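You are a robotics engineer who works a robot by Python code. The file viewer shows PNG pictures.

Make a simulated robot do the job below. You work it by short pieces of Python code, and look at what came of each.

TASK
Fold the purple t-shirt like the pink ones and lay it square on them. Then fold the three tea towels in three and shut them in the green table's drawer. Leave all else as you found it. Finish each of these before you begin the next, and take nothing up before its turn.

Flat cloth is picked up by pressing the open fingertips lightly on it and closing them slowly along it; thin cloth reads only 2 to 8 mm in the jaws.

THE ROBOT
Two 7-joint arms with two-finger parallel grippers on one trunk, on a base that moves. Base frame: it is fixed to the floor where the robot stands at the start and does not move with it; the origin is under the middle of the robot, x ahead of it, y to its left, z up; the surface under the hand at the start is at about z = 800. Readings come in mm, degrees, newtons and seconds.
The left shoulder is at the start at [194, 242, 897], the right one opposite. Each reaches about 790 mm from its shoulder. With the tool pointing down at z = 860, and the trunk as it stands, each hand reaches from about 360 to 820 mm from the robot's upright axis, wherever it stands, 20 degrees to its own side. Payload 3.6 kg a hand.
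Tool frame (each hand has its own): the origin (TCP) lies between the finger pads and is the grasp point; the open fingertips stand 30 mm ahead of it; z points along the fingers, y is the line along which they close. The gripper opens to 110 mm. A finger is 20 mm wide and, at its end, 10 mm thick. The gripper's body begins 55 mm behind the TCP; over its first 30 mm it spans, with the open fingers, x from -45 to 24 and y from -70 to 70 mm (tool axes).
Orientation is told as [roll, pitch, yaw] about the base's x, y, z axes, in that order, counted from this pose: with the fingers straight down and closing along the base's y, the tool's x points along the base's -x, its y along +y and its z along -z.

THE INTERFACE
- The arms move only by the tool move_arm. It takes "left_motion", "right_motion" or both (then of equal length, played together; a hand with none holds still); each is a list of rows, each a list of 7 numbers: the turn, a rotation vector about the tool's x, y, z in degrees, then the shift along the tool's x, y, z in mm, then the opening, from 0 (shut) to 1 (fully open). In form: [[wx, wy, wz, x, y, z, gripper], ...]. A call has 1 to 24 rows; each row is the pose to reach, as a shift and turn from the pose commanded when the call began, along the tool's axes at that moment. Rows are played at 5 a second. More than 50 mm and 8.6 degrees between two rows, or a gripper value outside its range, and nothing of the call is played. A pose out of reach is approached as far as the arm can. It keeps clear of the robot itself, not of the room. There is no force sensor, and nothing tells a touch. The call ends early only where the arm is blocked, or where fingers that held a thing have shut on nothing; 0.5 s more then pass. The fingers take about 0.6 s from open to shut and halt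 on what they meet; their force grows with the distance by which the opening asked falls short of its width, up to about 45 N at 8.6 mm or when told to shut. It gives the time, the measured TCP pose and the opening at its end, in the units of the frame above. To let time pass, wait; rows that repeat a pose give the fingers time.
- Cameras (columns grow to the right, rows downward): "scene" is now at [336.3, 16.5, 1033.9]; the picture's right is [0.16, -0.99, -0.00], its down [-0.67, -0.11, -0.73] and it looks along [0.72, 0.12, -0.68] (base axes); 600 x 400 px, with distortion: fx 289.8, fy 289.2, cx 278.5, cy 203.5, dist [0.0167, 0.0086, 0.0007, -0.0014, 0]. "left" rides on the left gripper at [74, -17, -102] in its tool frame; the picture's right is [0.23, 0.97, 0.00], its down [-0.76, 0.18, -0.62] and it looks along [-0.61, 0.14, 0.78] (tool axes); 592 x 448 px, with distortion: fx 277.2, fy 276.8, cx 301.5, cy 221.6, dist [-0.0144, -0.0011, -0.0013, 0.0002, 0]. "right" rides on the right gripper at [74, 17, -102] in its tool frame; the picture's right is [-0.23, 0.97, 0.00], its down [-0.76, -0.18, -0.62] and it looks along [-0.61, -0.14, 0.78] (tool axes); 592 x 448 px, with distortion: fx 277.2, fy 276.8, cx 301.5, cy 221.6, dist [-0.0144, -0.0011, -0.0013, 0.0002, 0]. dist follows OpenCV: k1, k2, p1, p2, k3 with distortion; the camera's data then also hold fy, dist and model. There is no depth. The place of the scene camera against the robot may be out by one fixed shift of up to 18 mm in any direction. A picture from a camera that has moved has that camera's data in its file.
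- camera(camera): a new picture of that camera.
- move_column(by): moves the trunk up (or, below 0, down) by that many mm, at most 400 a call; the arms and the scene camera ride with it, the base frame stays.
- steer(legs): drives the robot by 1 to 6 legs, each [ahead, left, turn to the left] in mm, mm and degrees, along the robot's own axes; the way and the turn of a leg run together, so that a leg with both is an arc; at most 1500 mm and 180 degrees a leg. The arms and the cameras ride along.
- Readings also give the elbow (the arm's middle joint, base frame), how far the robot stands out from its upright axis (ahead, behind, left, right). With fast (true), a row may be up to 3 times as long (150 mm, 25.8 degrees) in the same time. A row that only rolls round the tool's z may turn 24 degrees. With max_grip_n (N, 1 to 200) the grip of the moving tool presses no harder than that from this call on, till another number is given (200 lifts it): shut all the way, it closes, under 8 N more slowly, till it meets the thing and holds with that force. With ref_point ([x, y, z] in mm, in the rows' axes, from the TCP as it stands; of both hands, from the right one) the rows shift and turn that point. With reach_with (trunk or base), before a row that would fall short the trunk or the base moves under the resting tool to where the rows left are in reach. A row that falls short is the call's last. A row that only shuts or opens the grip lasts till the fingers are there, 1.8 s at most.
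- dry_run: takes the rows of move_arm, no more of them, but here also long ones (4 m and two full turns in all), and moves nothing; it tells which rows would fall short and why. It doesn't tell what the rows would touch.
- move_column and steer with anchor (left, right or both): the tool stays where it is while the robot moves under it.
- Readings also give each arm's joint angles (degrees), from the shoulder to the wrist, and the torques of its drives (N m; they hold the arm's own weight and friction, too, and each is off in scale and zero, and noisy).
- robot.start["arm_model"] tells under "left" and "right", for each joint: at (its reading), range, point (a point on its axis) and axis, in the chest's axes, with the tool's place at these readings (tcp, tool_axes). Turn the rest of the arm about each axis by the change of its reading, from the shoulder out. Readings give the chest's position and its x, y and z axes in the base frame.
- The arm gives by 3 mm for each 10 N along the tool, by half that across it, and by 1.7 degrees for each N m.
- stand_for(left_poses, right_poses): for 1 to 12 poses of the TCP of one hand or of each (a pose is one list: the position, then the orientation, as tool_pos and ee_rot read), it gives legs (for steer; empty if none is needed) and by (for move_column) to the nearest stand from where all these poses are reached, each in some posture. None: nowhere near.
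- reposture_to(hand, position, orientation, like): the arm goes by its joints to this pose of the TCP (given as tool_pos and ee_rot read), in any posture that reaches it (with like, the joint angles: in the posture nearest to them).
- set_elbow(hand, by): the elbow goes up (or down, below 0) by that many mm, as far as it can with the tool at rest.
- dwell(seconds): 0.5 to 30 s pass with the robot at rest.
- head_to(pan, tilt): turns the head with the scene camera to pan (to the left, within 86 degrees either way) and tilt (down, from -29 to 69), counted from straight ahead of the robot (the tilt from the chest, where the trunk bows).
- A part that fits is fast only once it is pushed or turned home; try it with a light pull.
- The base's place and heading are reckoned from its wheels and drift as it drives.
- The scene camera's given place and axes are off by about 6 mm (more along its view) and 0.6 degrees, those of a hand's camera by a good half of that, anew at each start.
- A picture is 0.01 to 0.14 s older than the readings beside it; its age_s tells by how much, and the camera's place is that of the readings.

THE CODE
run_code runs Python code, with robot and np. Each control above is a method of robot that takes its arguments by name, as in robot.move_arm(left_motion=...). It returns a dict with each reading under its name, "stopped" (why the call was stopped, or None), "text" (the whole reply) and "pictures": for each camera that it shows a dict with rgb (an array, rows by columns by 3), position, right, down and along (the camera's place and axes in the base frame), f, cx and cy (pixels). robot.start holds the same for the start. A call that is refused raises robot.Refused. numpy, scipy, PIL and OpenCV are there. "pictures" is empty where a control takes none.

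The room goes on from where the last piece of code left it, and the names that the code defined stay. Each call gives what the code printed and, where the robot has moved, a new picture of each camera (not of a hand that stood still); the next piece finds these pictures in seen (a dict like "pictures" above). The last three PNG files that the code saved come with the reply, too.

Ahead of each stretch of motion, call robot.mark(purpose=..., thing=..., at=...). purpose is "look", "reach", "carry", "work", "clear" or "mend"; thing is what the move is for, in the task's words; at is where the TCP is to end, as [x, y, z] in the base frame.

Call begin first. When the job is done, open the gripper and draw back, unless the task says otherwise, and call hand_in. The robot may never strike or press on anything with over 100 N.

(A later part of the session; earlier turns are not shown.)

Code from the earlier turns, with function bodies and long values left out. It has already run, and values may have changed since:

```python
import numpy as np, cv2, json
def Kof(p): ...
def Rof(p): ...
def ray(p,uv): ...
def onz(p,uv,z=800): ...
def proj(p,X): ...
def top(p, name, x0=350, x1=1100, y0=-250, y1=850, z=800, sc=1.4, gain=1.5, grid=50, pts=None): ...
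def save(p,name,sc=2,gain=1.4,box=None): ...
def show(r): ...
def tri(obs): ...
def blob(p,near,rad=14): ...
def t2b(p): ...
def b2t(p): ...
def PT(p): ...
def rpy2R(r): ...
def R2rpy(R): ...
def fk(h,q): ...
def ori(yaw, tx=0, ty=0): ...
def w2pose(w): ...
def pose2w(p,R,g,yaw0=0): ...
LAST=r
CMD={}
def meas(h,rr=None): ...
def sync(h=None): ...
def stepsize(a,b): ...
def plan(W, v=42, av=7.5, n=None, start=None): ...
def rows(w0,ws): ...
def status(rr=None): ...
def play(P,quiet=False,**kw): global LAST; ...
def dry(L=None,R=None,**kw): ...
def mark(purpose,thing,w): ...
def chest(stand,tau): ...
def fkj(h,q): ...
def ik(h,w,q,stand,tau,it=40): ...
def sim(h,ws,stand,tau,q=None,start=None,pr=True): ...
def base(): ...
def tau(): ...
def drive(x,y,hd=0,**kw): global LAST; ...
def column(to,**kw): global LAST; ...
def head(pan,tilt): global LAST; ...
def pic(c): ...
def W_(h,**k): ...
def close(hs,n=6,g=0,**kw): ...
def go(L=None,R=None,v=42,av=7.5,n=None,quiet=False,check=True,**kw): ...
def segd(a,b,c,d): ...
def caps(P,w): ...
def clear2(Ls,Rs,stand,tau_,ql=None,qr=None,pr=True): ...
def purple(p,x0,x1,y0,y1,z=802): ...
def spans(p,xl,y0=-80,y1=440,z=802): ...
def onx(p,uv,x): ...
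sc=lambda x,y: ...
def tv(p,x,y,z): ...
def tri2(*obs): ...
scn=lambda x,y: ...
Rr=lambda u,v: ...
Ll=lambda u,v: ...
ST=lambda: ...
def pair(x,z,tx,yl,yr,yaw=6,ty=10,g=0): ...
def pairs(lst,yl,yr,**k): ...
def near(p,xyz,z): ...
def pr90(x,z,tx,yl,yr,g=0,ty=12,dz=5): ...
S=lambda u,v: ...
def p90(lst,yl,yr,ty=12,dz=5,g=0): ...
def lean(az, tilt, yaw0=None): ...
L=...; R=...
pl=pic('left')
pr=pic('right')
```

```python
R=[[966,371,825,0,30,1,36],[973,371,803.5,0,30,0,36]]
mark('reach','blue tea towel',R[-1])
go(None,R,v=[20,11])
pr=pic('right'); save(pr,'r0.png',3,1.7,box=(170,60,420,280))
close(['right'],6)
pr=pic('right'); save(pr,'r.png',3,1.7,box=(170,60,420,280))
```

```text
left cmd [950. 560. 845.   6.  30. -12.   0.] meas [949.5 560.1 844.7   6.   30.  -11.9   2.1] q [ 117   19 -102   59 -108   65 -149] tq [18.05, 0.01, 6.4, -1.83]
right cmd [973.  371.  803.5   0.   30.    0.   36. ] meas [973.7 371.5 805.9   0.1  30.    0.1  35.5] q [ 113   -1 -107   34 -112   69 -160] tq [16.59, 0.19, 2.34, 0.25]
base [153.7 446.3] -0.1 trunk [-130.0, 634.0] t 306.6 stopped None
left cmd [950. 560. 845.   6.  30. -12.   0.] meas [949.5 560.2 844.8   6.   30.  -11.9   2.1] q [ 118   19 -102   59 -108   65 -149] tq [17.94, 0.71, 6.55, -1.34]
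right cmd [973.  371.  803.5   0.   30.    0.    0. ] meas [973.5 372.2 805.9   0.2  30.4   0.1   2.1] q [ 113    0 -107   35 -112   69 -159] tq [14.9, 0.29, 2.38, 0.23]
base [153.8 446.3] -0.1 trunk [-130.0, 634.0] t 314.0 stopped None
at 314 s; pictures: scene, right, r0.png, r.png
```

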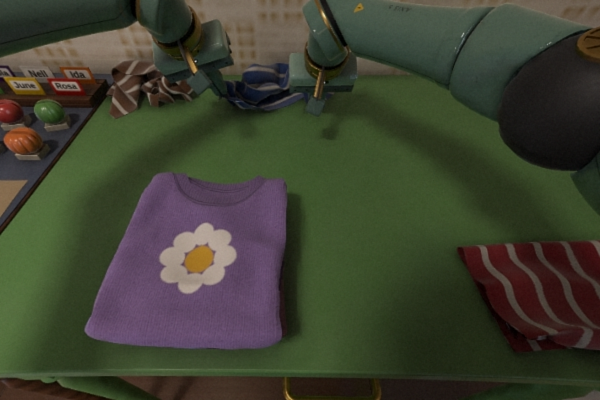

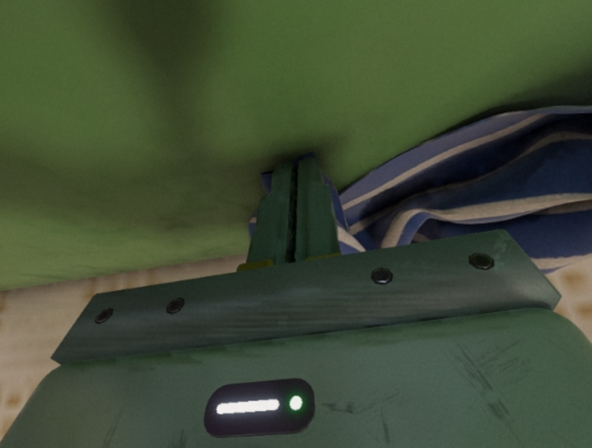

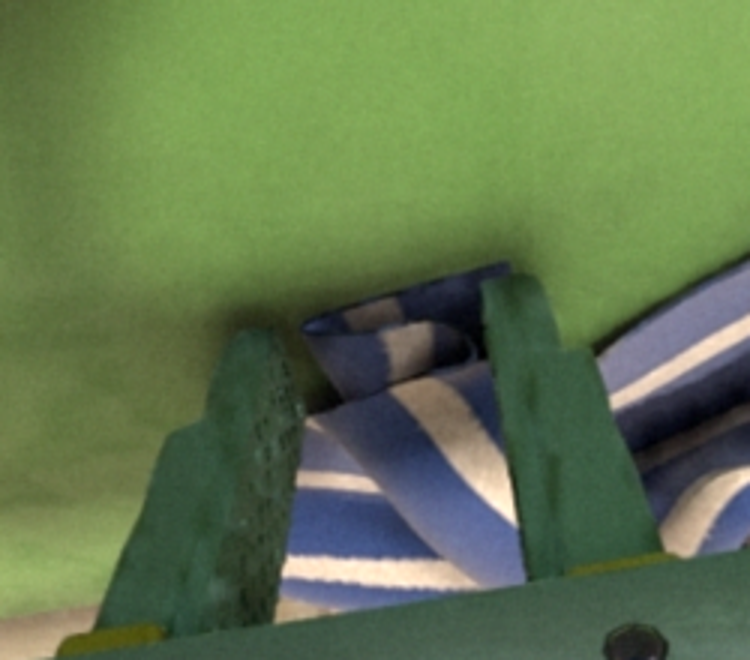

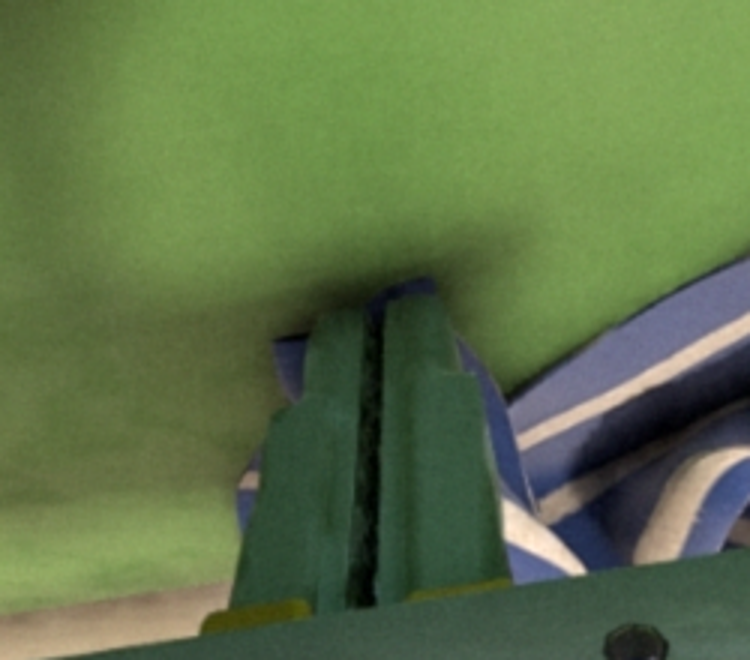

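```python
L=[[935,565,890,6,30,-10,0],[880,555,1020,6,30,-6,0],[830,540,1125,6,28,-4,0]]
R=[[950,360,875,-3,30,4,0],[882,305,1020,-6,30,6,0],[830,275,1128,-6,28,4,0]]
mark('work','blue tea towel',L[-1])
go(L,R,v=[28,40,40])
ps=pic('scene'); pl=pic('left'); pr=pic('right')
```

```text
left cmd [ 830.  540. 1125.    6.   28.   -4.    0.] meas [ 830.9  539.9 1124.1    5.8   27.5   -4.2    2.1] q [ 152   14 -104   60 -101  103 -161] tq [14.42, 1.45, 5.27, -3.54]
right cmd [ 830.  275. 1128.   -6.   28.    4.    0.] meas [ 831.6  275.3 1126.4   -5.8   27.9    4.4    1.9] q [ 154   25 -105   66 -103  103 -166] tq [15.41, -1.72, 5.08, -2.02]
base [153.7 446.3] -0.1 trunk [-130.0, 634.0] t 316.9 stopped None
at 317 s; pictures: scene, right, left
```

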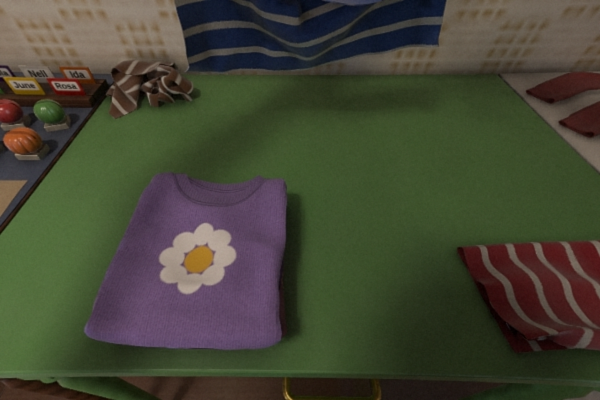

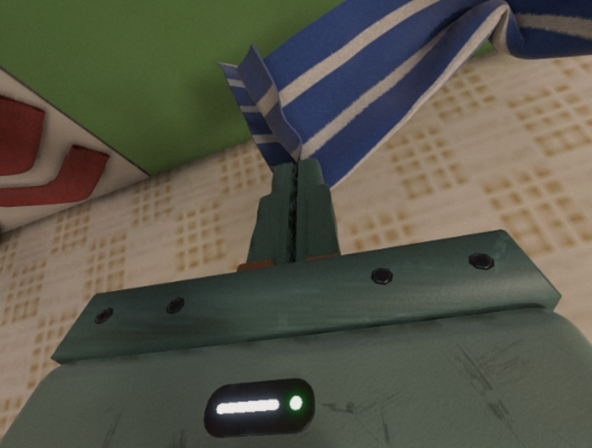

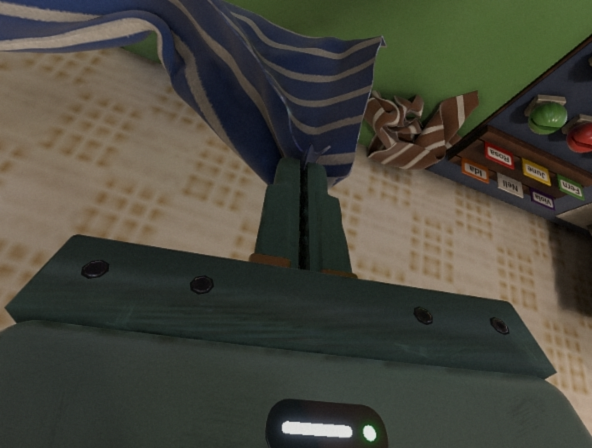

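```python
print(tri([(ps,(190,69)),(pl,(383,38))])); print(tri([(ps,(439,44)),(pr,(219,63))]))
print(tri([(pl,(158,15)),(pr,(505,8))]))
save(ps,'s.png',4,2.2,box=(160,0,460,100)); save(pl,'l.png',2.6,2.0,box=(0,0,420,220)); save(pr,'r.png',2.6,1.6,box=(190,0,592,220))
```

```text
(array([847.1, 580.1, 937.2]), [0.7, 0.7])
(array([847.5, 228. , 972.1]), [2.2, 2.2])
(array([ 838.4,  426.2, 1045.1]), [5.5, 5.5])
at 317 s; pictures: s.png, l.png, r.png
```

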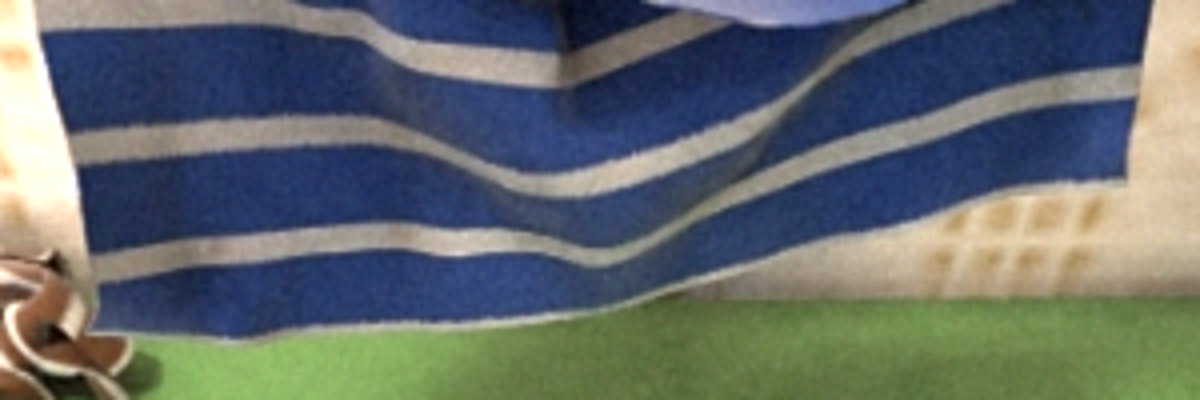

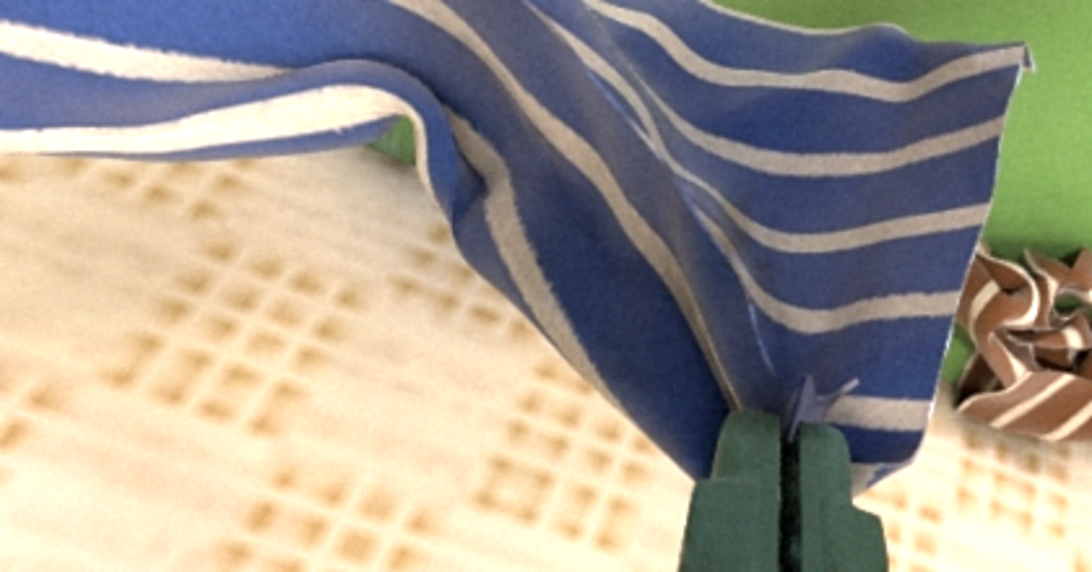

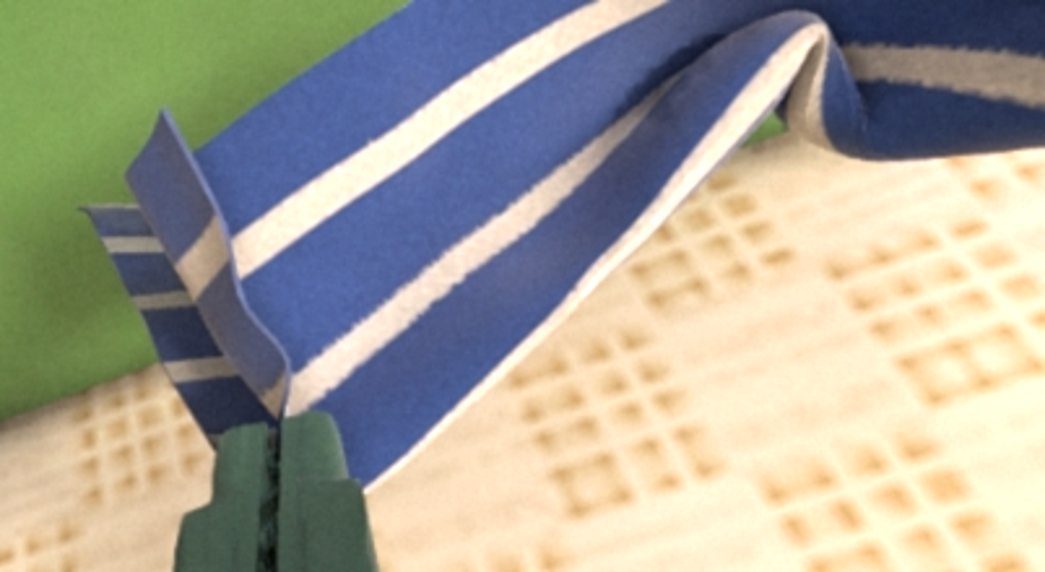

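```python
def seqs(dy):
    L=[[780,455+dy*0.6,1090,30,18,-4,0],[700,415,1035,75,6,-4,0],[690,398,1012,88,2,-4,0],[690,378,988,90,0,-4,0],[690,285,900,90,0,-6,0],[690,190,812,90,0,-8,0]]
    R=[[885,190+dy*0.6,1092,0,30,6,0],[965,325,1035,5,36,10,0],[975,375,1010,6,38,12,0],[975,358,986,6,38,12,0],[975,275,905,4,36,8,0],[975,195,830,2,34,4,0]]
    return L,R
for by in (280,310,340):
    dy=by-446
    L,R=seqs(dy); L[0][1]=540+dy-5; R[0][1]=275+dy+10
    c0=dict(CMD); CMD['left']=c0['left']+np.array([0,dy,0,0,0,0,0]); CMD['right']=c0['right']+np.array([0,dy,0,0,0,0,0])
    clear2(L,R,(154,by,0),130)
    sim('left',L,(154,by,0),130,start=CMD['left']); sim('right',R,(154,by,0),130,start=CMD['right'])
    CMD.update(c0)
```

```text
(154, 280, 0) 130 [(0, 0, 116, 203, 524, 552), (0, 19, 58, 99, 460, 602), (0, 28, 3, 84, 457, 603), (0, 18, -7, 93, 458, 603), (0, 0, -3, 172, 460, 591), (0, 0, 5, 169, 495, 572)]
left [ 780.  369. 1090.   30.   18.   -4.] err 0 [ 150   18  -98   71 -105  113 -135] el [ 536.  592. 1200.] reach 524
left [ 700.  415. 1035.   75.    6.   -4.] err 0 [ 146   32  -93   92 -105  121  -85] el [ 528.  663. 1167.] reach 460
left [ 690.  398. 1012.   88.    2.   -4.] err 0 [ 142   30  -92   93 -104  121  -69] el [ 541.  654. 1155.] reach 457
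left [690. 378. 988.  90.   0.  -4.] err 0 [ 139   28  -92   92 -103  119  -63] el [ 554.  641. 1144.] reach 458
left [690. 285. 900.  90.   0.  -6.] err 0 [ 127   16  -91   92 -106  106  -47] el [ 594.  580. 1095.] reach 460
left [690. 190. 812.  90.   0.  -8.] err 0 [ 117    1  -94   81 -110   95  -39] el [ 609.  498. 1041.] reach 495
right [ 885.  119. 1092.    0.   30.    6.] err 0 [ 151   20 -113   58  -93   90 -171] el [ 536.  -43. 1196.] reach 552
right [ 965.  325. 1035.    5.   36.   10.] err 19 [ 134  -17 -112   16  -90   76 -172] el [ 570.  153. 1114.] reach 602
right [ 975.  375. 1010.    6.   38.   12.] err 28 [ 129  -22 -107   11  -94   69 -169] el [ 565.  182. 1089.] reach 603
right [975. 358. 986.   6.  38.  12.] err 18 [ 127  -21 -109   11  -92   69 -171] el [ 570.  177. 1079.] reach 603
right [975. 275. 905.   4.  36.   8.] err 0 [ 117   -4  -86   34 -128   76 -164] el [ 605.   90. 1045.] reach 591
right [975. 195. 830.   2.  34.   4.] err 0 [ 115    8  -98   48 -122   69 -155] el [ 610.   22. 1025.] reach 572
(154, 310, 0) 130 [(0, 0, 116, 203, 524, 552), (0, 12, 57, 117, 467, 600), (0, 18, -2, 95, 465, 603), (0, 9, -11, 107, 467, 603), (0, 0, -2, 164, 475, 581), (0, 0, -4, 158, 514, 565)]
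left [ 780.  399. 1090.   30.   18.   -4.] err 0 [ 150   18  -98   71 -105  113 -135] el [ 536.  622. 1200.] reach 524
left [ 700.  415. 1035.   75.    6.   -4.] err 0 [ 145   28  -92   90 -104  120  -82] el [ 539.  671. 1171.] reach 467
left [ 690.  398. 1012.   88.    2.   -4.] err 0 [ 142   26  -91   90 -103  120  -66] el [ 551.  661. 1158.] reach 465
left [690. 378. 988.  90.   0.  -4.] err 0 [ 139   23  -91   90 -103  118  -61] el [ 563.  646. 1147.] reach 467
left [690. 285. 900.  90.   0.  -6.] err 0 [ 127   11  -91   87 -106  105  -46] el [ 597.  581. 1097.] reach 475
left [690. 190. 812.  90.   0.  -8.] err 0 [ 117   -5  -94   74 -109   95  -40] el [ 605.  497. 1041.] reach 514
right [ 885.  149. 1092.    0.   30.    6.] err 0 [ 151   20 -113   58  -93   90 -171] el [ 536.  -13. 1196.] reach 552
right [ 965.  325. 1035.    5.   36.   10.] err 12 [ 135  -12 -112   22  -90   76 -172] el [ 576.  157. 1123.] reach 600
right [ 975.  375. 1010.    6.   38.   12.] err 18 [ 130  -19 -111   12  -90   71 -172] el [ 571.  198. 1093.] reach 603
right [975. 358. 986.   6.  38.  12.] err 9 [ 128  -17 -111   14  -90   70 -172] el [ 577.  187. 1086.] reach 603
right [975. 275. 905.   4.  36.   8.] err 0 [ 119    2  -91   42 -123   74 -161] el [ 608.   84. 1051.] reach 581
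right [975. 195. 830.   2.  34.   4.] err 0 [ 116   13 -101   52 -118   67 -155] el [ 608.   26. 1031.] reach 565
(154, 340, 0) 130 [(0, 0, 116, 203, 524, 552), (0, 7, 57, 138, 476, 597), (0, 10, -5, 112, 475, 602), (0, 1, -10, 127, 478, 601), (0, 0, -1, 155, 491, 572), (0, 0, -4, 144, 534, 560)]
left [ 780.  429. 1090.   30.   18.   -4.] err 0 [ 150   18  -98   71 -105  113 -135] el [ 536.  652. 1200.] reach 524
left [ 700.  415. 1035.   75.    6.   -4.] err 0 [ 144   23  -91   87 -104  120  -79] el [ 547.  676. 1174.] reach 476
left [ 690.  398. 1012.   88.    2.   -4.] err 0 [ 141   21  -90   87 -103  120  -64] el [ 559.  666. 1161.] reach 475
left [690. 378. 988.  90.   0.  -4.] err 0 [ 138   18  -91   86 -102  117  -59] el [ 570.  650. 1149.] reach 478
left [690. 285. 900.  90.   0.  -6.] err 0 [ 127    5  -91   82 -105  105  -46] el [ 599.  582. 1098.] reach 491
left [690. 190. 812.  90.   0.  -8.] err 0 [ 117  -11  -95   67 -108   95  -42] el [ 597.  495. 1041.] reach 534
right [ 885.  179. 1092.    0.   30.    6.] err 0 [ 151   20 -113   58  -93   90 -171] el [ 536.   17. 1196.] reach 552
right [ 965.  325. 1035.    5.   36.   10.] err 7 [ 136   -6 -112   27  -90   76 -172] el [ 580.  160. 1131.] reach 597
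right [ 975.  375. 1010.    6.   38.   12.] err 10 [ 131  -15 -111   18  -90   71 -172] el [ 578.  203. 1102.] reach 602
right [975. 358. 986.   6.  38.  12.] err 1 [ 130  -12 -111   21  -90   71 -172] el [ 585.  190. 1096.] reach 601
right [975. 275. 905.   4.  36.   8.] err 0 [ 121    8  -96   48 -118   72 -160] el [ 607.   85. 1059.] reach 572
right [975. 195. 830.   2.  34.   4.] err 0 [ 117   17 -104   55 -115   64 -156] el [ 603.   34. 1037.] reach 560
at 317 s; pictures: none, as the robot has not moved
```

```python
by=335; dy=by-446
L=[[770,425,1090,30,20,-4,0],[716,408,1035,66,18,-6,0],[708,394,1010,78,17,-6,0],[704,372,985,80,16,-6,0],[690,285,900,80,14,-7,0],[674,196,812,80,12,-8,0]]
R=[[870,195,1092,-4,30,6,0],[940,300,1037,0,35,10,0],[954,345,1010,2,36,12,0],[950,326,985,2,36,12,0],[936,240,903,0,32,9,0],[922,155,826,0,28,5,0]]
c0=dict(CMD); CMD['left']=c0['left']+np.array([0,dy,0,0,0,0,0]); CMD['right']=c0['right']+np.array([0,dy,0,0,0,0,0])
clear2(L,R,(154,by,0),130)
sim('left',L,(154,by,0),130,start=CMD['left']); sim('right',R,(154,by,0),130,start=CMD['right'])
CMD.update(c0)
sh=lambda W,dx,dy:[[w[0]+dx,w[1]+dy]+list(w[2:]) for w in W]
P=dry(sh(L,0,-dy),sh(R,0,-dy))
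print(np.round(np.linalg.norm(P['left'][:,:3]-P['right'][:,:3],axis=1)))
```

```text
(154, 335, 0) 130 [(0, 0, 98, 189, 509, 542), (0, 0, 85, 159, 446, 581), (0, 0, 45, 144, 435, 594), (0, 0, 52, 144, 433, 577), (0, 0, 54, 122, 443, 540), (0, 0, 47, 128, 482, 523)]
left [ 770.  425. 1090.   30.   20.   -4.] err 0 [ 151   21  -96   76 -107  112 -131] el [ 532.  659. 1200.] reach 509
left [ 716.  408. 1035.   66.   18.   -6.] err 0 [ 143   26  -88   96 -111  111  -79] el [ 544.  690. 1166.] reach 446
left [ 708.  394. 1010.   78.   17.   -6.] err 0 [ 140   25  -87   99 -112  110  -62] el [ 555.  684. 1153.] reach 435
left [704. 372. 985.  80.  16.  -6.] err 0 [ 137   22  -88   99 -112  108  -56] el [ 565.  669. 1144.] reach 433
left [690. 285. 900.  80.  14.  -7.] err 0 [ 129    9  -91   97 -116   99  -42] el [ 596.  598. 1104.] reach 443
left [674. 196. 812.  80.  12.  -8.] err 0 [ 120   -6  -97   85 -119   90  -34] el [ 601.  513. 1055.] reach 482
right [ 870.  195. 1092.   -4.   30.    6.] err 0 [ 147   21 -101   63 -106   97 -164] el [ 545.    7. 1182.] reach 542
right [ 940.  300. 1037.    0.   35.   10.] err 0 [ 136    3 -100   42 -106   83 -163] el [ 584.  107. 1137.] reach 581
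right [ 954.  345. 1010.    2.   36.   12.] err 0 [ 132   -6 -100   31 -103   78 -165] el [ 587.  154. 1115.] reach 594
right [950. 326. 985.   2.  36.  12.] err 0 [ 131    2 -101   45 -106   74 -157] el [ 594.  111. 1111.] reach 577
right [936. 240. 903.   0.  32.   9.] err 0 [ 127   18 -105   64 -109   70 -150] el [ 594.   26. 1087.] reach 540
right [922. 155. 826.   0.  28.   5.] err 0 [ 123   28 -110   71 -110   66 -152] el [ 583.  -27. 1059.] reach 523
every row is in reach
[262. 258. 254. 251. 248. 245. 245. 247. 249. 249. 251. 250. 250. 250.
 250. 250. 251. 252.]
at 321 s; pictures: scene
```

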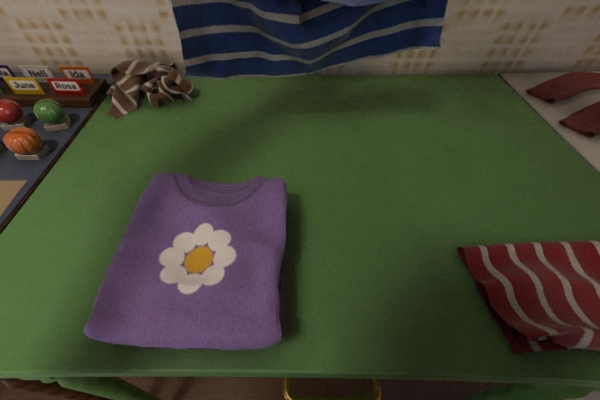

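```python
L=[[770,418,1105,30,20,-4,0],[718,396,1058,66,18,-6,0],[708,386,1012,78,17,-6,0],[704,366,985,80,16,-6,0],[690,282,900,80,14,-7,0],[676,196,812,80,12,-8,0]]
R=[[875,180,1107,-4,30,6,0],[945,275,1058,0,35,10,0],[962,332,1010,2,36,12,0],[962,315,985,2,36,12,0],[958,234,903,0,33,9,0],[950,150,826,0,30,5,0]]
mark('work','blue tea towel',L[-1])
drive(154,335)
go(L,R,v=[40,38,25,20,32,30])
ps=pic('scene'); pl=pic('left'); pr=pic('right')
top(ps,'ts.png',560,1100,40,520,z=803,sc=1.8,gain=2.0)
```

```text
left cmd [ 830.4  425.6 1123.9    5.9   27.5   -4.1    0. ] meas [ 830.4  425.6 1123.9    5.9   27.5   -4.1    2.1] q [ 152   14 -104   61 -101  103 -161] tq [14.73, 1.88, 4.52, -4.02]
right cmd [ 830.9  161.3 1125.9   -6.1   27.9    4.     0. ] meas [ 830.9  161.3 1125.9   -6.1   27.9    4.     1.9] q [ 154   25 -106   67 -103  104 -166] tq [16.13, -2.23, 5.49, -1.78]
base [153.5 334.7] 0.0 trunk [-130.0, 633.0] t 322.1 stopped None
left cmd [676. 196. 812.  80.  12.  -8.   0.] meas [676.2 196.1 811.2  79.9  12.   -8.1   2.1] q [ 122   -7 -100   85 -114   85  -32] tq [13.92, 2.36, 7.09, -1.79]
right cmd [950. 150. 826.   0.  30.   5.   0.] meas [949.5 150.4 826.   -0.1  29.9   4.9   1.9] q [ 119   24 -107   62 -110   65 -156] tq [20.55, -0.34, 6.18, -0.08]
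base [153.5 334.7] 0.0 trunk [-130.0, 633.0] t 328.2 stopped None
at 328 s; pictures: scene, right, left, ts.png
```

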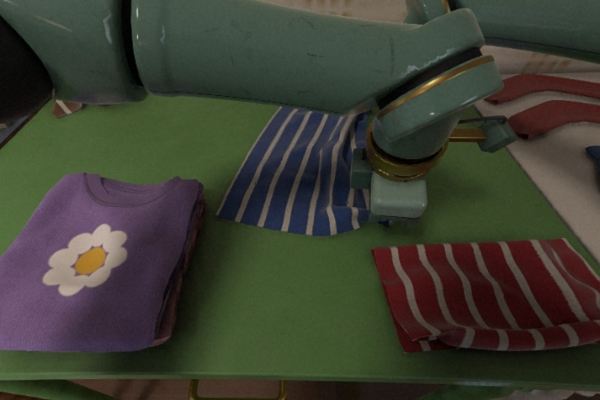

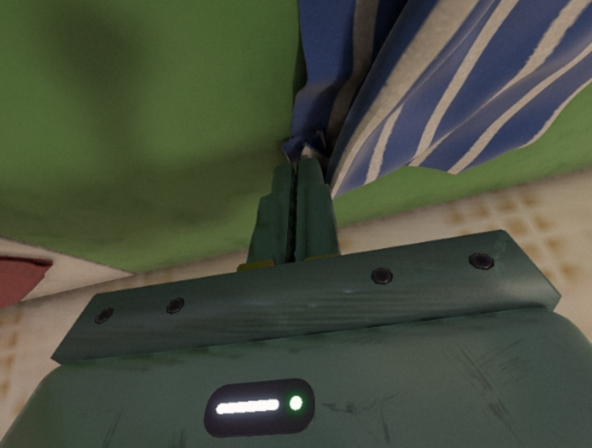

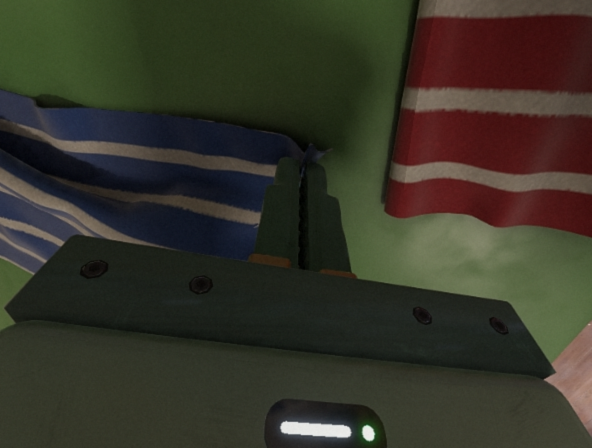

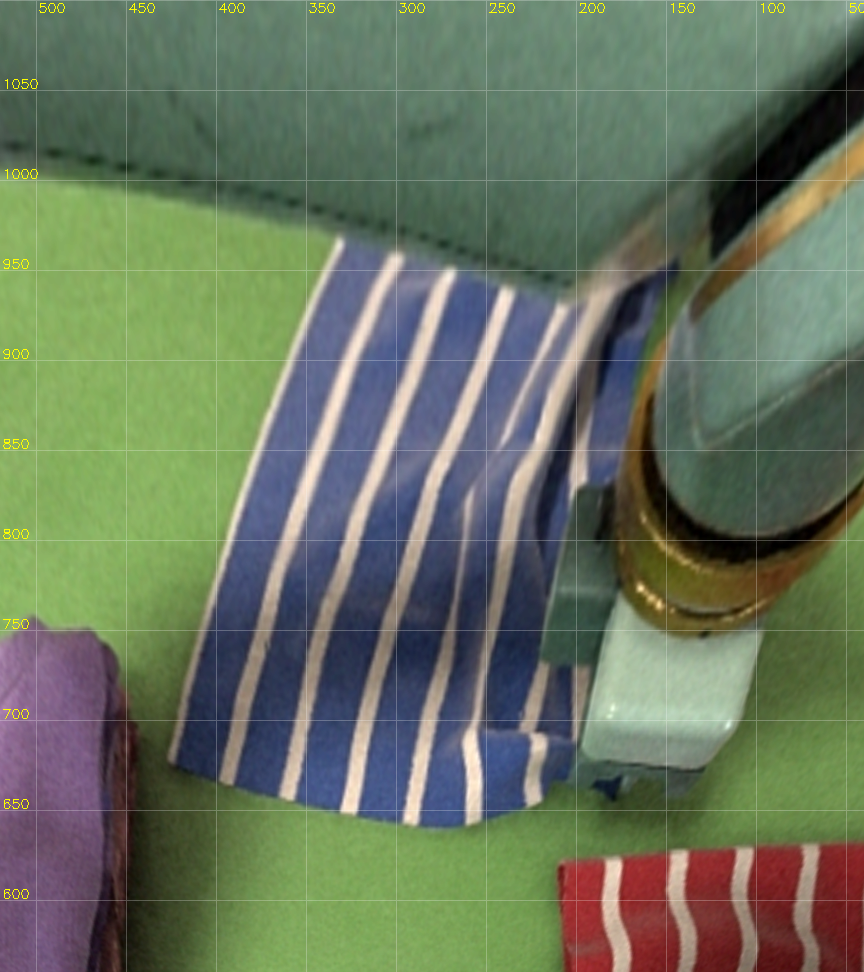

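```python
L=[[668,184,803,80,6,-6,0],[668,184,805,80,5,-6,16],[667,186,822,80,4,-6,28],[675,270,885,80,2,-4,28],[690,392,880,78,0,0,28]]
R=[[950,138,815,0,30,4,0],[950,138,816,0,30,4,16],[944,136,835,0,30,4,28],[830,120,895,-45,16,3,28],[672,188,872,-95,0,2,28]]
clear2(L,R,ST(),130)
mark('reach','blue tea towel',R[-1])
go(L,R,v=[10,10,14,40,40],n=[2,2,2,0,0])
ps=pic('scene'); pl=pic('left'); pr=pic('right')
top(ps,'ts.png',560,1100,40,520,z=803,sc=1.8,gain=2.0); top(pl,'tl.png',620,780,320,480,z=797,sc=5,gain=1.9,grid=10); top(pr,'tr.png',600,760,120,280,z=802,sc=5,gain=1.7,grid=10)
```

```text
(np.float64(153.4861697972675), np.float64(334.66125512369126), np.float64(0.0)) 130 [(0, 0, 53, 126, 507, 543), (0, 0, 51, 128, 510, 543), (0, 0, 51, 124, 511, 538), (0, 0, 43, 138, 480, 482), (0, 0, 13, 181, 443, 394)]
left cmd [690. 392. 880.  78.   0.   0.  28.] meas [690.6 392.5 878.9  77.9   0.1  -0.   28.3] q [ 132   20 -103   97 -101  101  -61] tq [14.7, 0.99, 6.88, -2.56]
right cmd [672. 188. 872. -95.   0.   2.  28.] meas [671.7 188.4 872.4 -94.8  -0.2   1.8  27.7] q [ 131   38 -101  110 -105  103  -48] tq [14.52, -0.84, 6.78, -0.63]
base [153.5 334.7] 0.0 trunk [-130.0, 633.0] t 333.6 stopped None
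at 334 s; pictures: scene, right, left, ts.png, tl.png, tr.png
```

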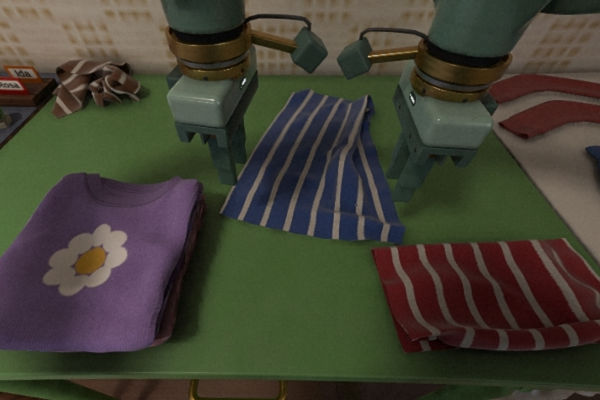

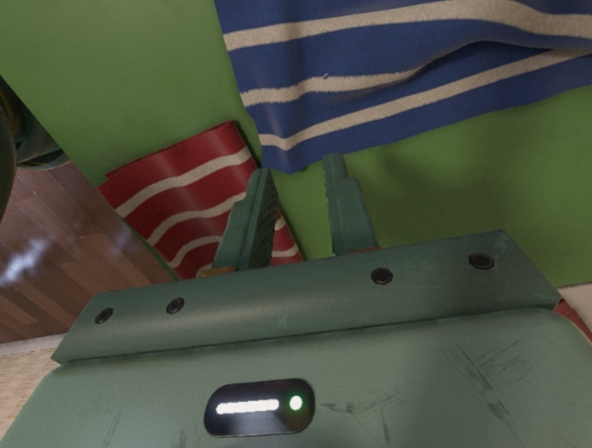

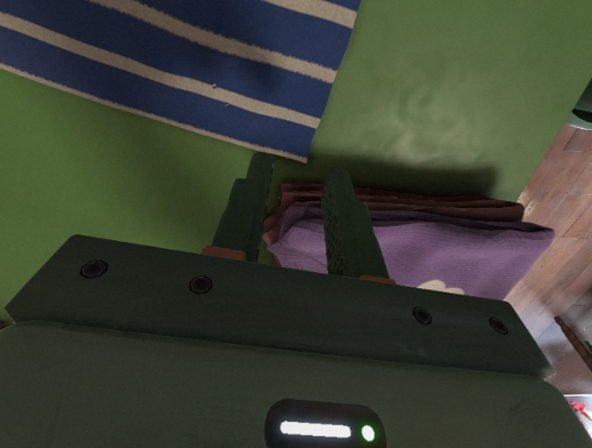

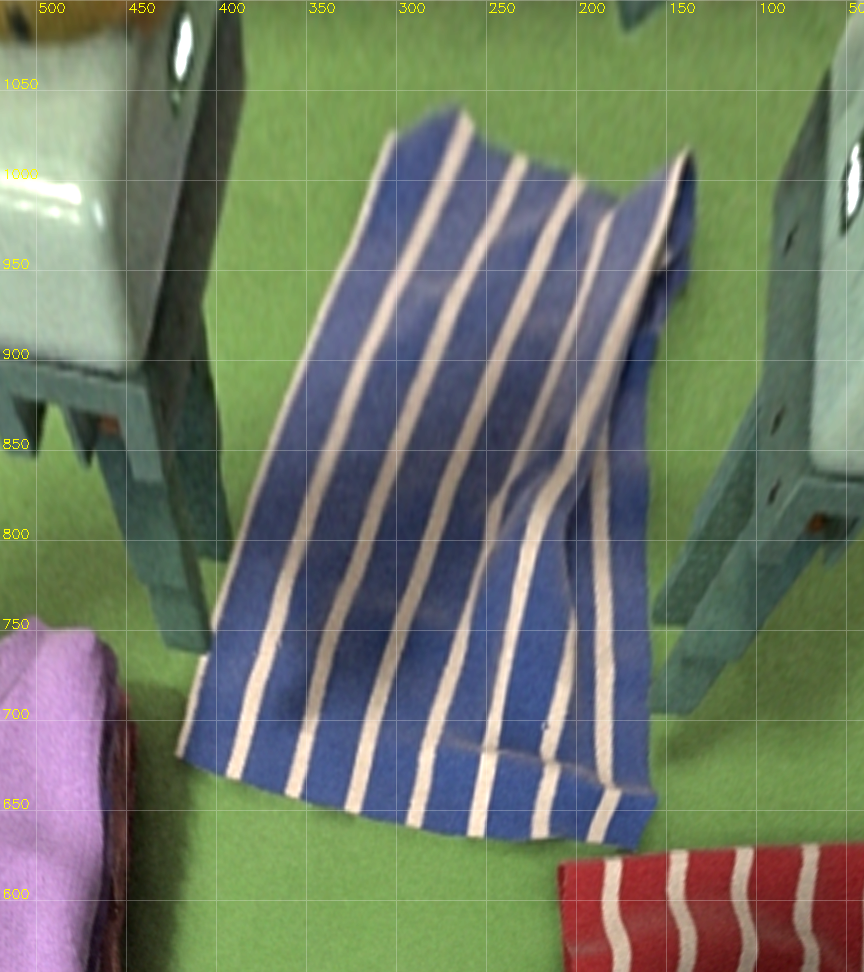

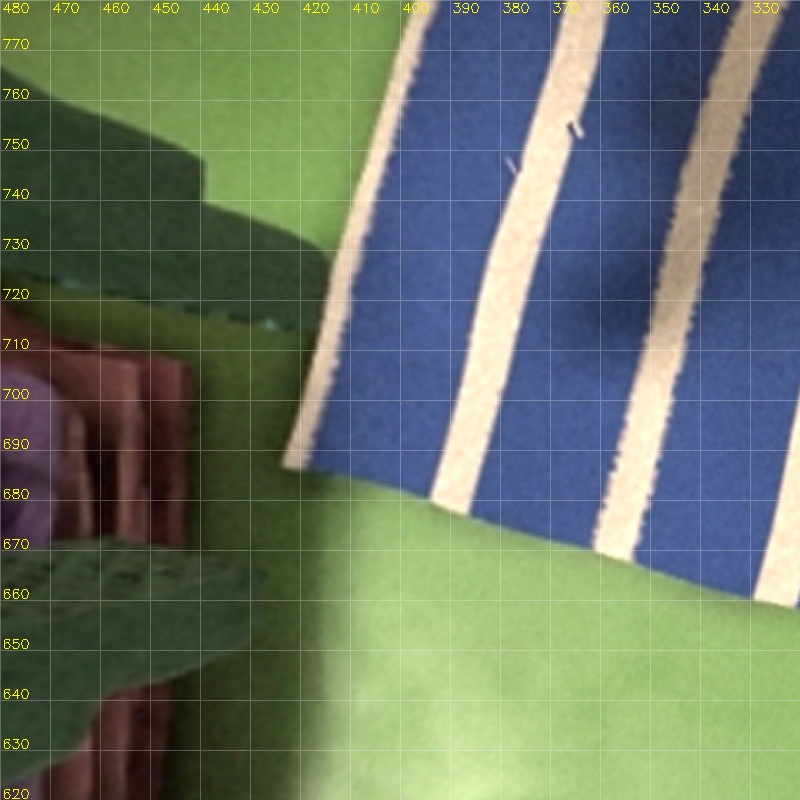

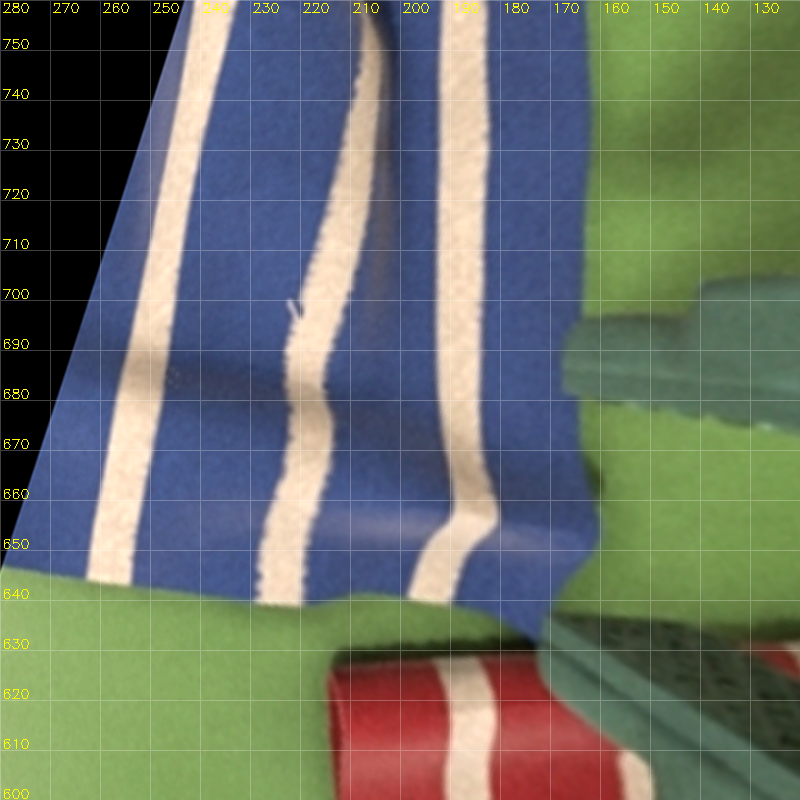

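```python
L=[[705,399,822,75,0,0,28],[706,399,793.5,75,0,0,28]]; R=[[663,184,826,-93,0,0,28],[662,184,799.5,-93,0,0,28]]
mark('reach','blue tea towel',L[-1])
go(L,R,v=[30,12])
close(['left','right'],6)
pl=pic('left'); pr=pic('right'); save(pl,'l.png',3,1.9,box=(170,60,420,280)); save(pr,'r.png',3,1.7,box=(170,60,420,280))
```

```text
left cmd [706.  399.  793.5  75.    0.    0.   28. ] meas [706.9 399.3 795.   75.1  -0.1   0.1  28.3] q [ 123   20 -107   95 -106   92  -61] tq [12.8, 0.34, 5.6, -1.66]
right cmd [662.  184.  799.5 -93.    0.    0.   28. ] meas [661.2 184.3 800.7 -93.   -0.1   0.   27.7] q [ 124   38 -105  114 -111   96  -42] tq [14.5, -1.15, 6.45, 0.37]
base [153.5 334.7] 0.1 trunk [-130.0, 633.0] t 335.3 stopped None
left cmd [706.  399.  793.5  75.    0.    0.    0. ] meas [706.7 399.2 795.1  75.    0.2  -0.1   2.3] q [ 123   20 -107   96 -106   92  -61] tq [12.67, 0.73, 5.4, -1.24]
right cmd [662.  184.  799.5 -93.    0.    0.    0. ] meas [661.3 184.4 800.7 -93.    0.1  -0.    2.3] q [ 124   38 -105  114 -112   96  -42] tq [13.54, -0.68, 5.94, 0.88]
base [153.5 334.7] 0.0 trunk [-130.0, 633.0] t 339.2 stopped None
at 339 s; pictures: scene, right, left, l.png, r.png
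```

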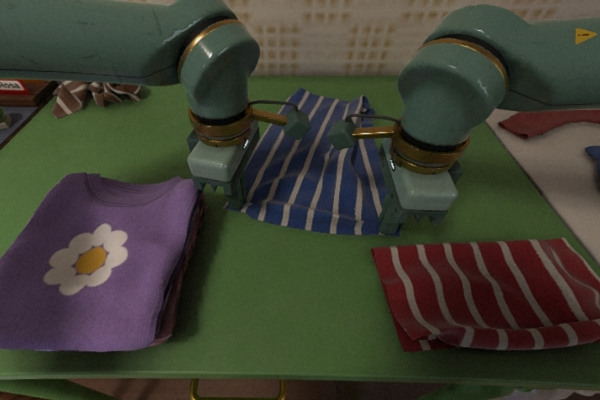

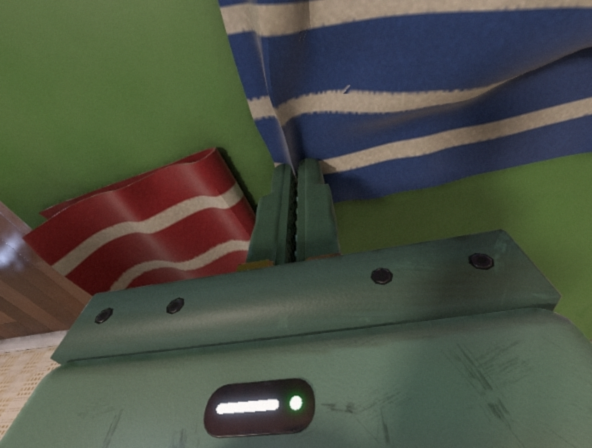

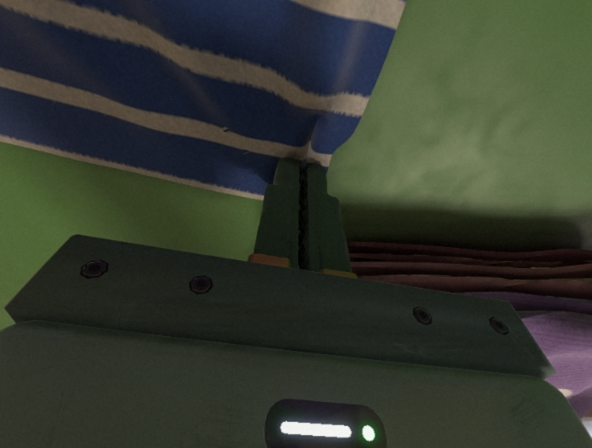

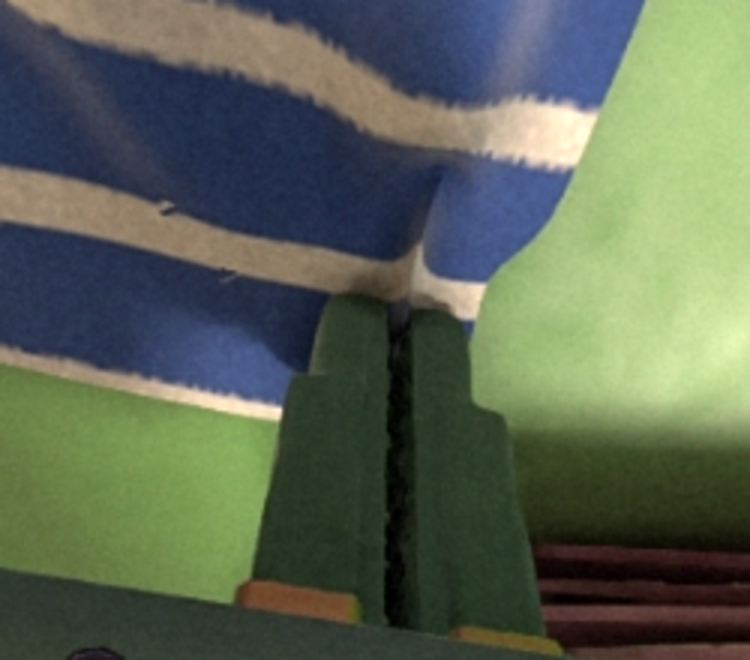

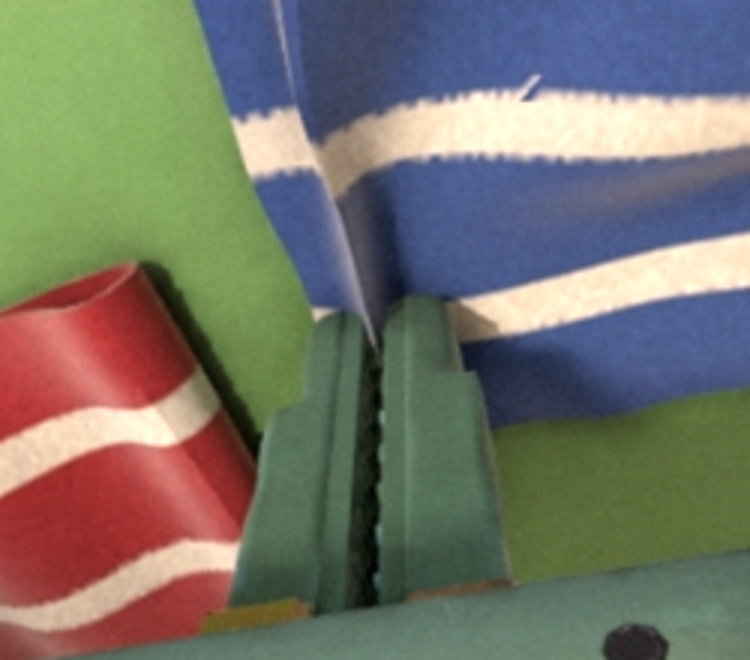

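```python
for t in (20,60,100,130):
  for tx in (-3,2,6):
    out=[]
    for x in (880,895,910):
        w=[x,196,797,90,tx,-6,30]; q=np.array([104,6,-104,35,-95,96,-92.])
        q,e,P=ik('left',w,q,(165,90,0),t); out.append((round(e),round(np.linalg.norm(P[5]-P[1]))))
    print(t,tx,out)
L,R=p90([(690,1180,8),(660,1180,8),(680,1140,8),(800,1020,12),(905,915,16)],196,-26,ty=6)
c0=dict(CMD); CMD['left']=np.array(L[0]); CMD['right']=np.array(R[0])
for t in (130,200): clear2(L,R,(165,90,0),t)
CMD.update(c0)
```

```text
20 -3 [(0, 561), (0, 576), (0, 590)]
20 2 [(0, 543), (0, 557), (0, 572)]
20 6 [(0, 528), (0, 543), (0, 557)]
60 -3 [(0, 570), (0, 584), (0, 599)]
60 2 [(0, 551), (0, 566), (0, 580)]
60 6 [(0, 536), (0, 551), (0, 565)]
100 -3 [(0, 582), (0, 597), (6, 603)]
100 2 [(0, 563), (0, 578), (0, 593)]
100 6 [(0, 548), (0, 563), (0, 578)]
130 -3 [(0, 593), (4, 603), (16, 601)]
130 2 [(0, 575), (0, 589), (1, 603)]
130 6 [(0, 560), (0, 574), (0, 589)]
(165, 90, 0) 130 [(0, 0, 52, 178, 535, 536), (0, 0, 52, 155, 515, 517), (0, 0, 52, 154, 499, 501), (0, 0, 52, 230, 512, 512), (0, 0, 52, 236, 560, 559)]
(165, 90, 0) 200 [(0, 0, 52, 191, 508, 509), (0, 0, 52, 164, 486, 487), (0, 0, 52, 178, 476, 477), (0, 0, 52, 251, 513, 512), (0, 0, 52, 239, 579, 578)]
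at 339 s; pictures: none, as the robot has not moved
```

```python
L=[[725,400,880,80,2,-3,0],[760,405,1030,88,8,-5,0],[700,415,1188,90,8,-6,0]]
R=[[700,180,885,-92,2,3,0],[755,183,1035,-90,8,5,0],[700,193,1193,-90,8,6,0]]
mark('work','blue tea towel',[700,196,1188,90,8,-6,0])
go(L,R,v=[35,42,42])
drive(165,105)
ps=pic('scene'); pl=pic('left'); pr=pic('right')
```

```text
left cmd [ 700.  415. 1188.   90.    8.   -6.    0.] meas [ 699.4  415.7 1187.9   89.7    7.9   -5.8    2.3] q [ 164   11 -107   55  -95  136  -95] tq [11.84, 2.94, 3.72, -3.72]
right cmd [ 700.  193. 1193.  -90.    8.    6.    0.] meas [ 697.8  192.7 1193.8  -90.     8.     6.     2.3] q [ 165   19 -108   59  -99  139 -100] tq [12.42, -0.39, 3.82, -1.89]
base [153.5 334.7] 0.0 trunk [-130.0, 633.0] t 342.8 stopped None
left cmd [ 710.7  178.5 1187.6   89.9    7.9   -5.9    0. ] meas [ 710.7  178.5 1187.6   89.9    7.9   -5.9    2.3] q [ 164   11 -106   55  -95  136  -94] tq [11.92, 2.34, 3.28, -4.29]
right cmd [ 708.5  -43.4 1193.2  -90.2    7.9    6.     0. ] meas [ 708.5  -43.4 1193.2  -90.2    7.9    6.     2.3] q [ 165   19 -108   59  -99  139 -100] tq [12.58, -0.5, 3.95, -2.14]
base [163.3  97.5] -0.2 trunk [-130.0, 633.0] t 345.0 stopped None
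at 345 s; pictures: scene, right, left
```

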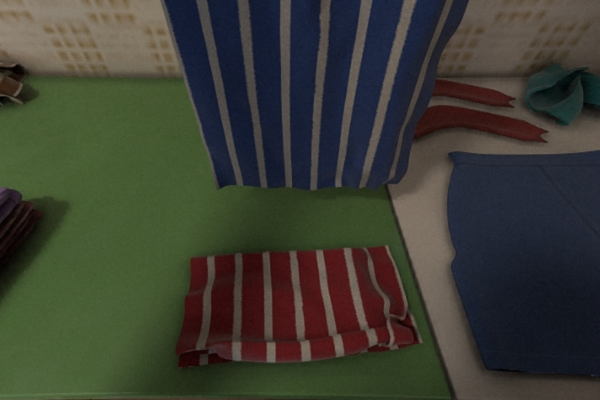

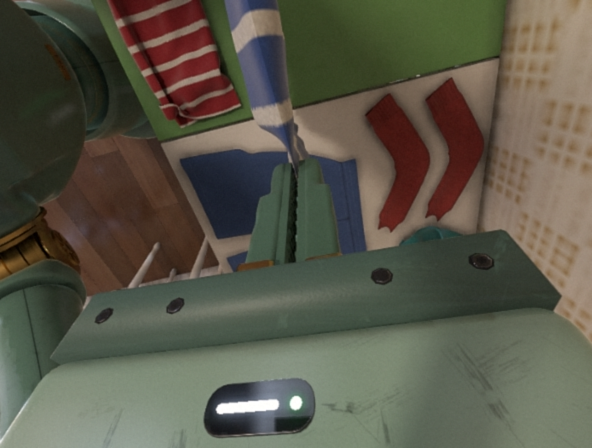

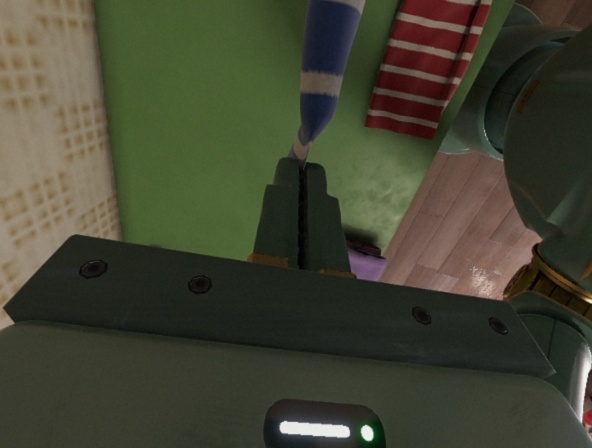

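```python
ps=pic('scene'); pl=pic('left'); pr=pic('right')
for uv in [(219,188),(265,187),(313,190),(360,188),(400,183)]: print(onx(ps,uv,703))
save(ps,'s.png',4,2.2,box=(180,110,450,230)); save(pr,'r.png',5,1.6,box=(210,0,350,180)); save(pl,'l.png',5,2.0,box=(260,0,400,180))
print(onz(pl,(366,127),803),onz(pl,(400,8),803),onz(pr,(241,106),807))
```

```text
[703.  181.5 844.1]
[703.  117.2 846.2]
[703.   49.7 840.1]
[703.  -15.6 844.2]
[703.  -68.1 854.3]
[626.8 212.3 803. ] [638.   38.1 803. ] [643.5 -44.7 807. ]
at 346 s; pictures: s.png, r.png, l.png
```

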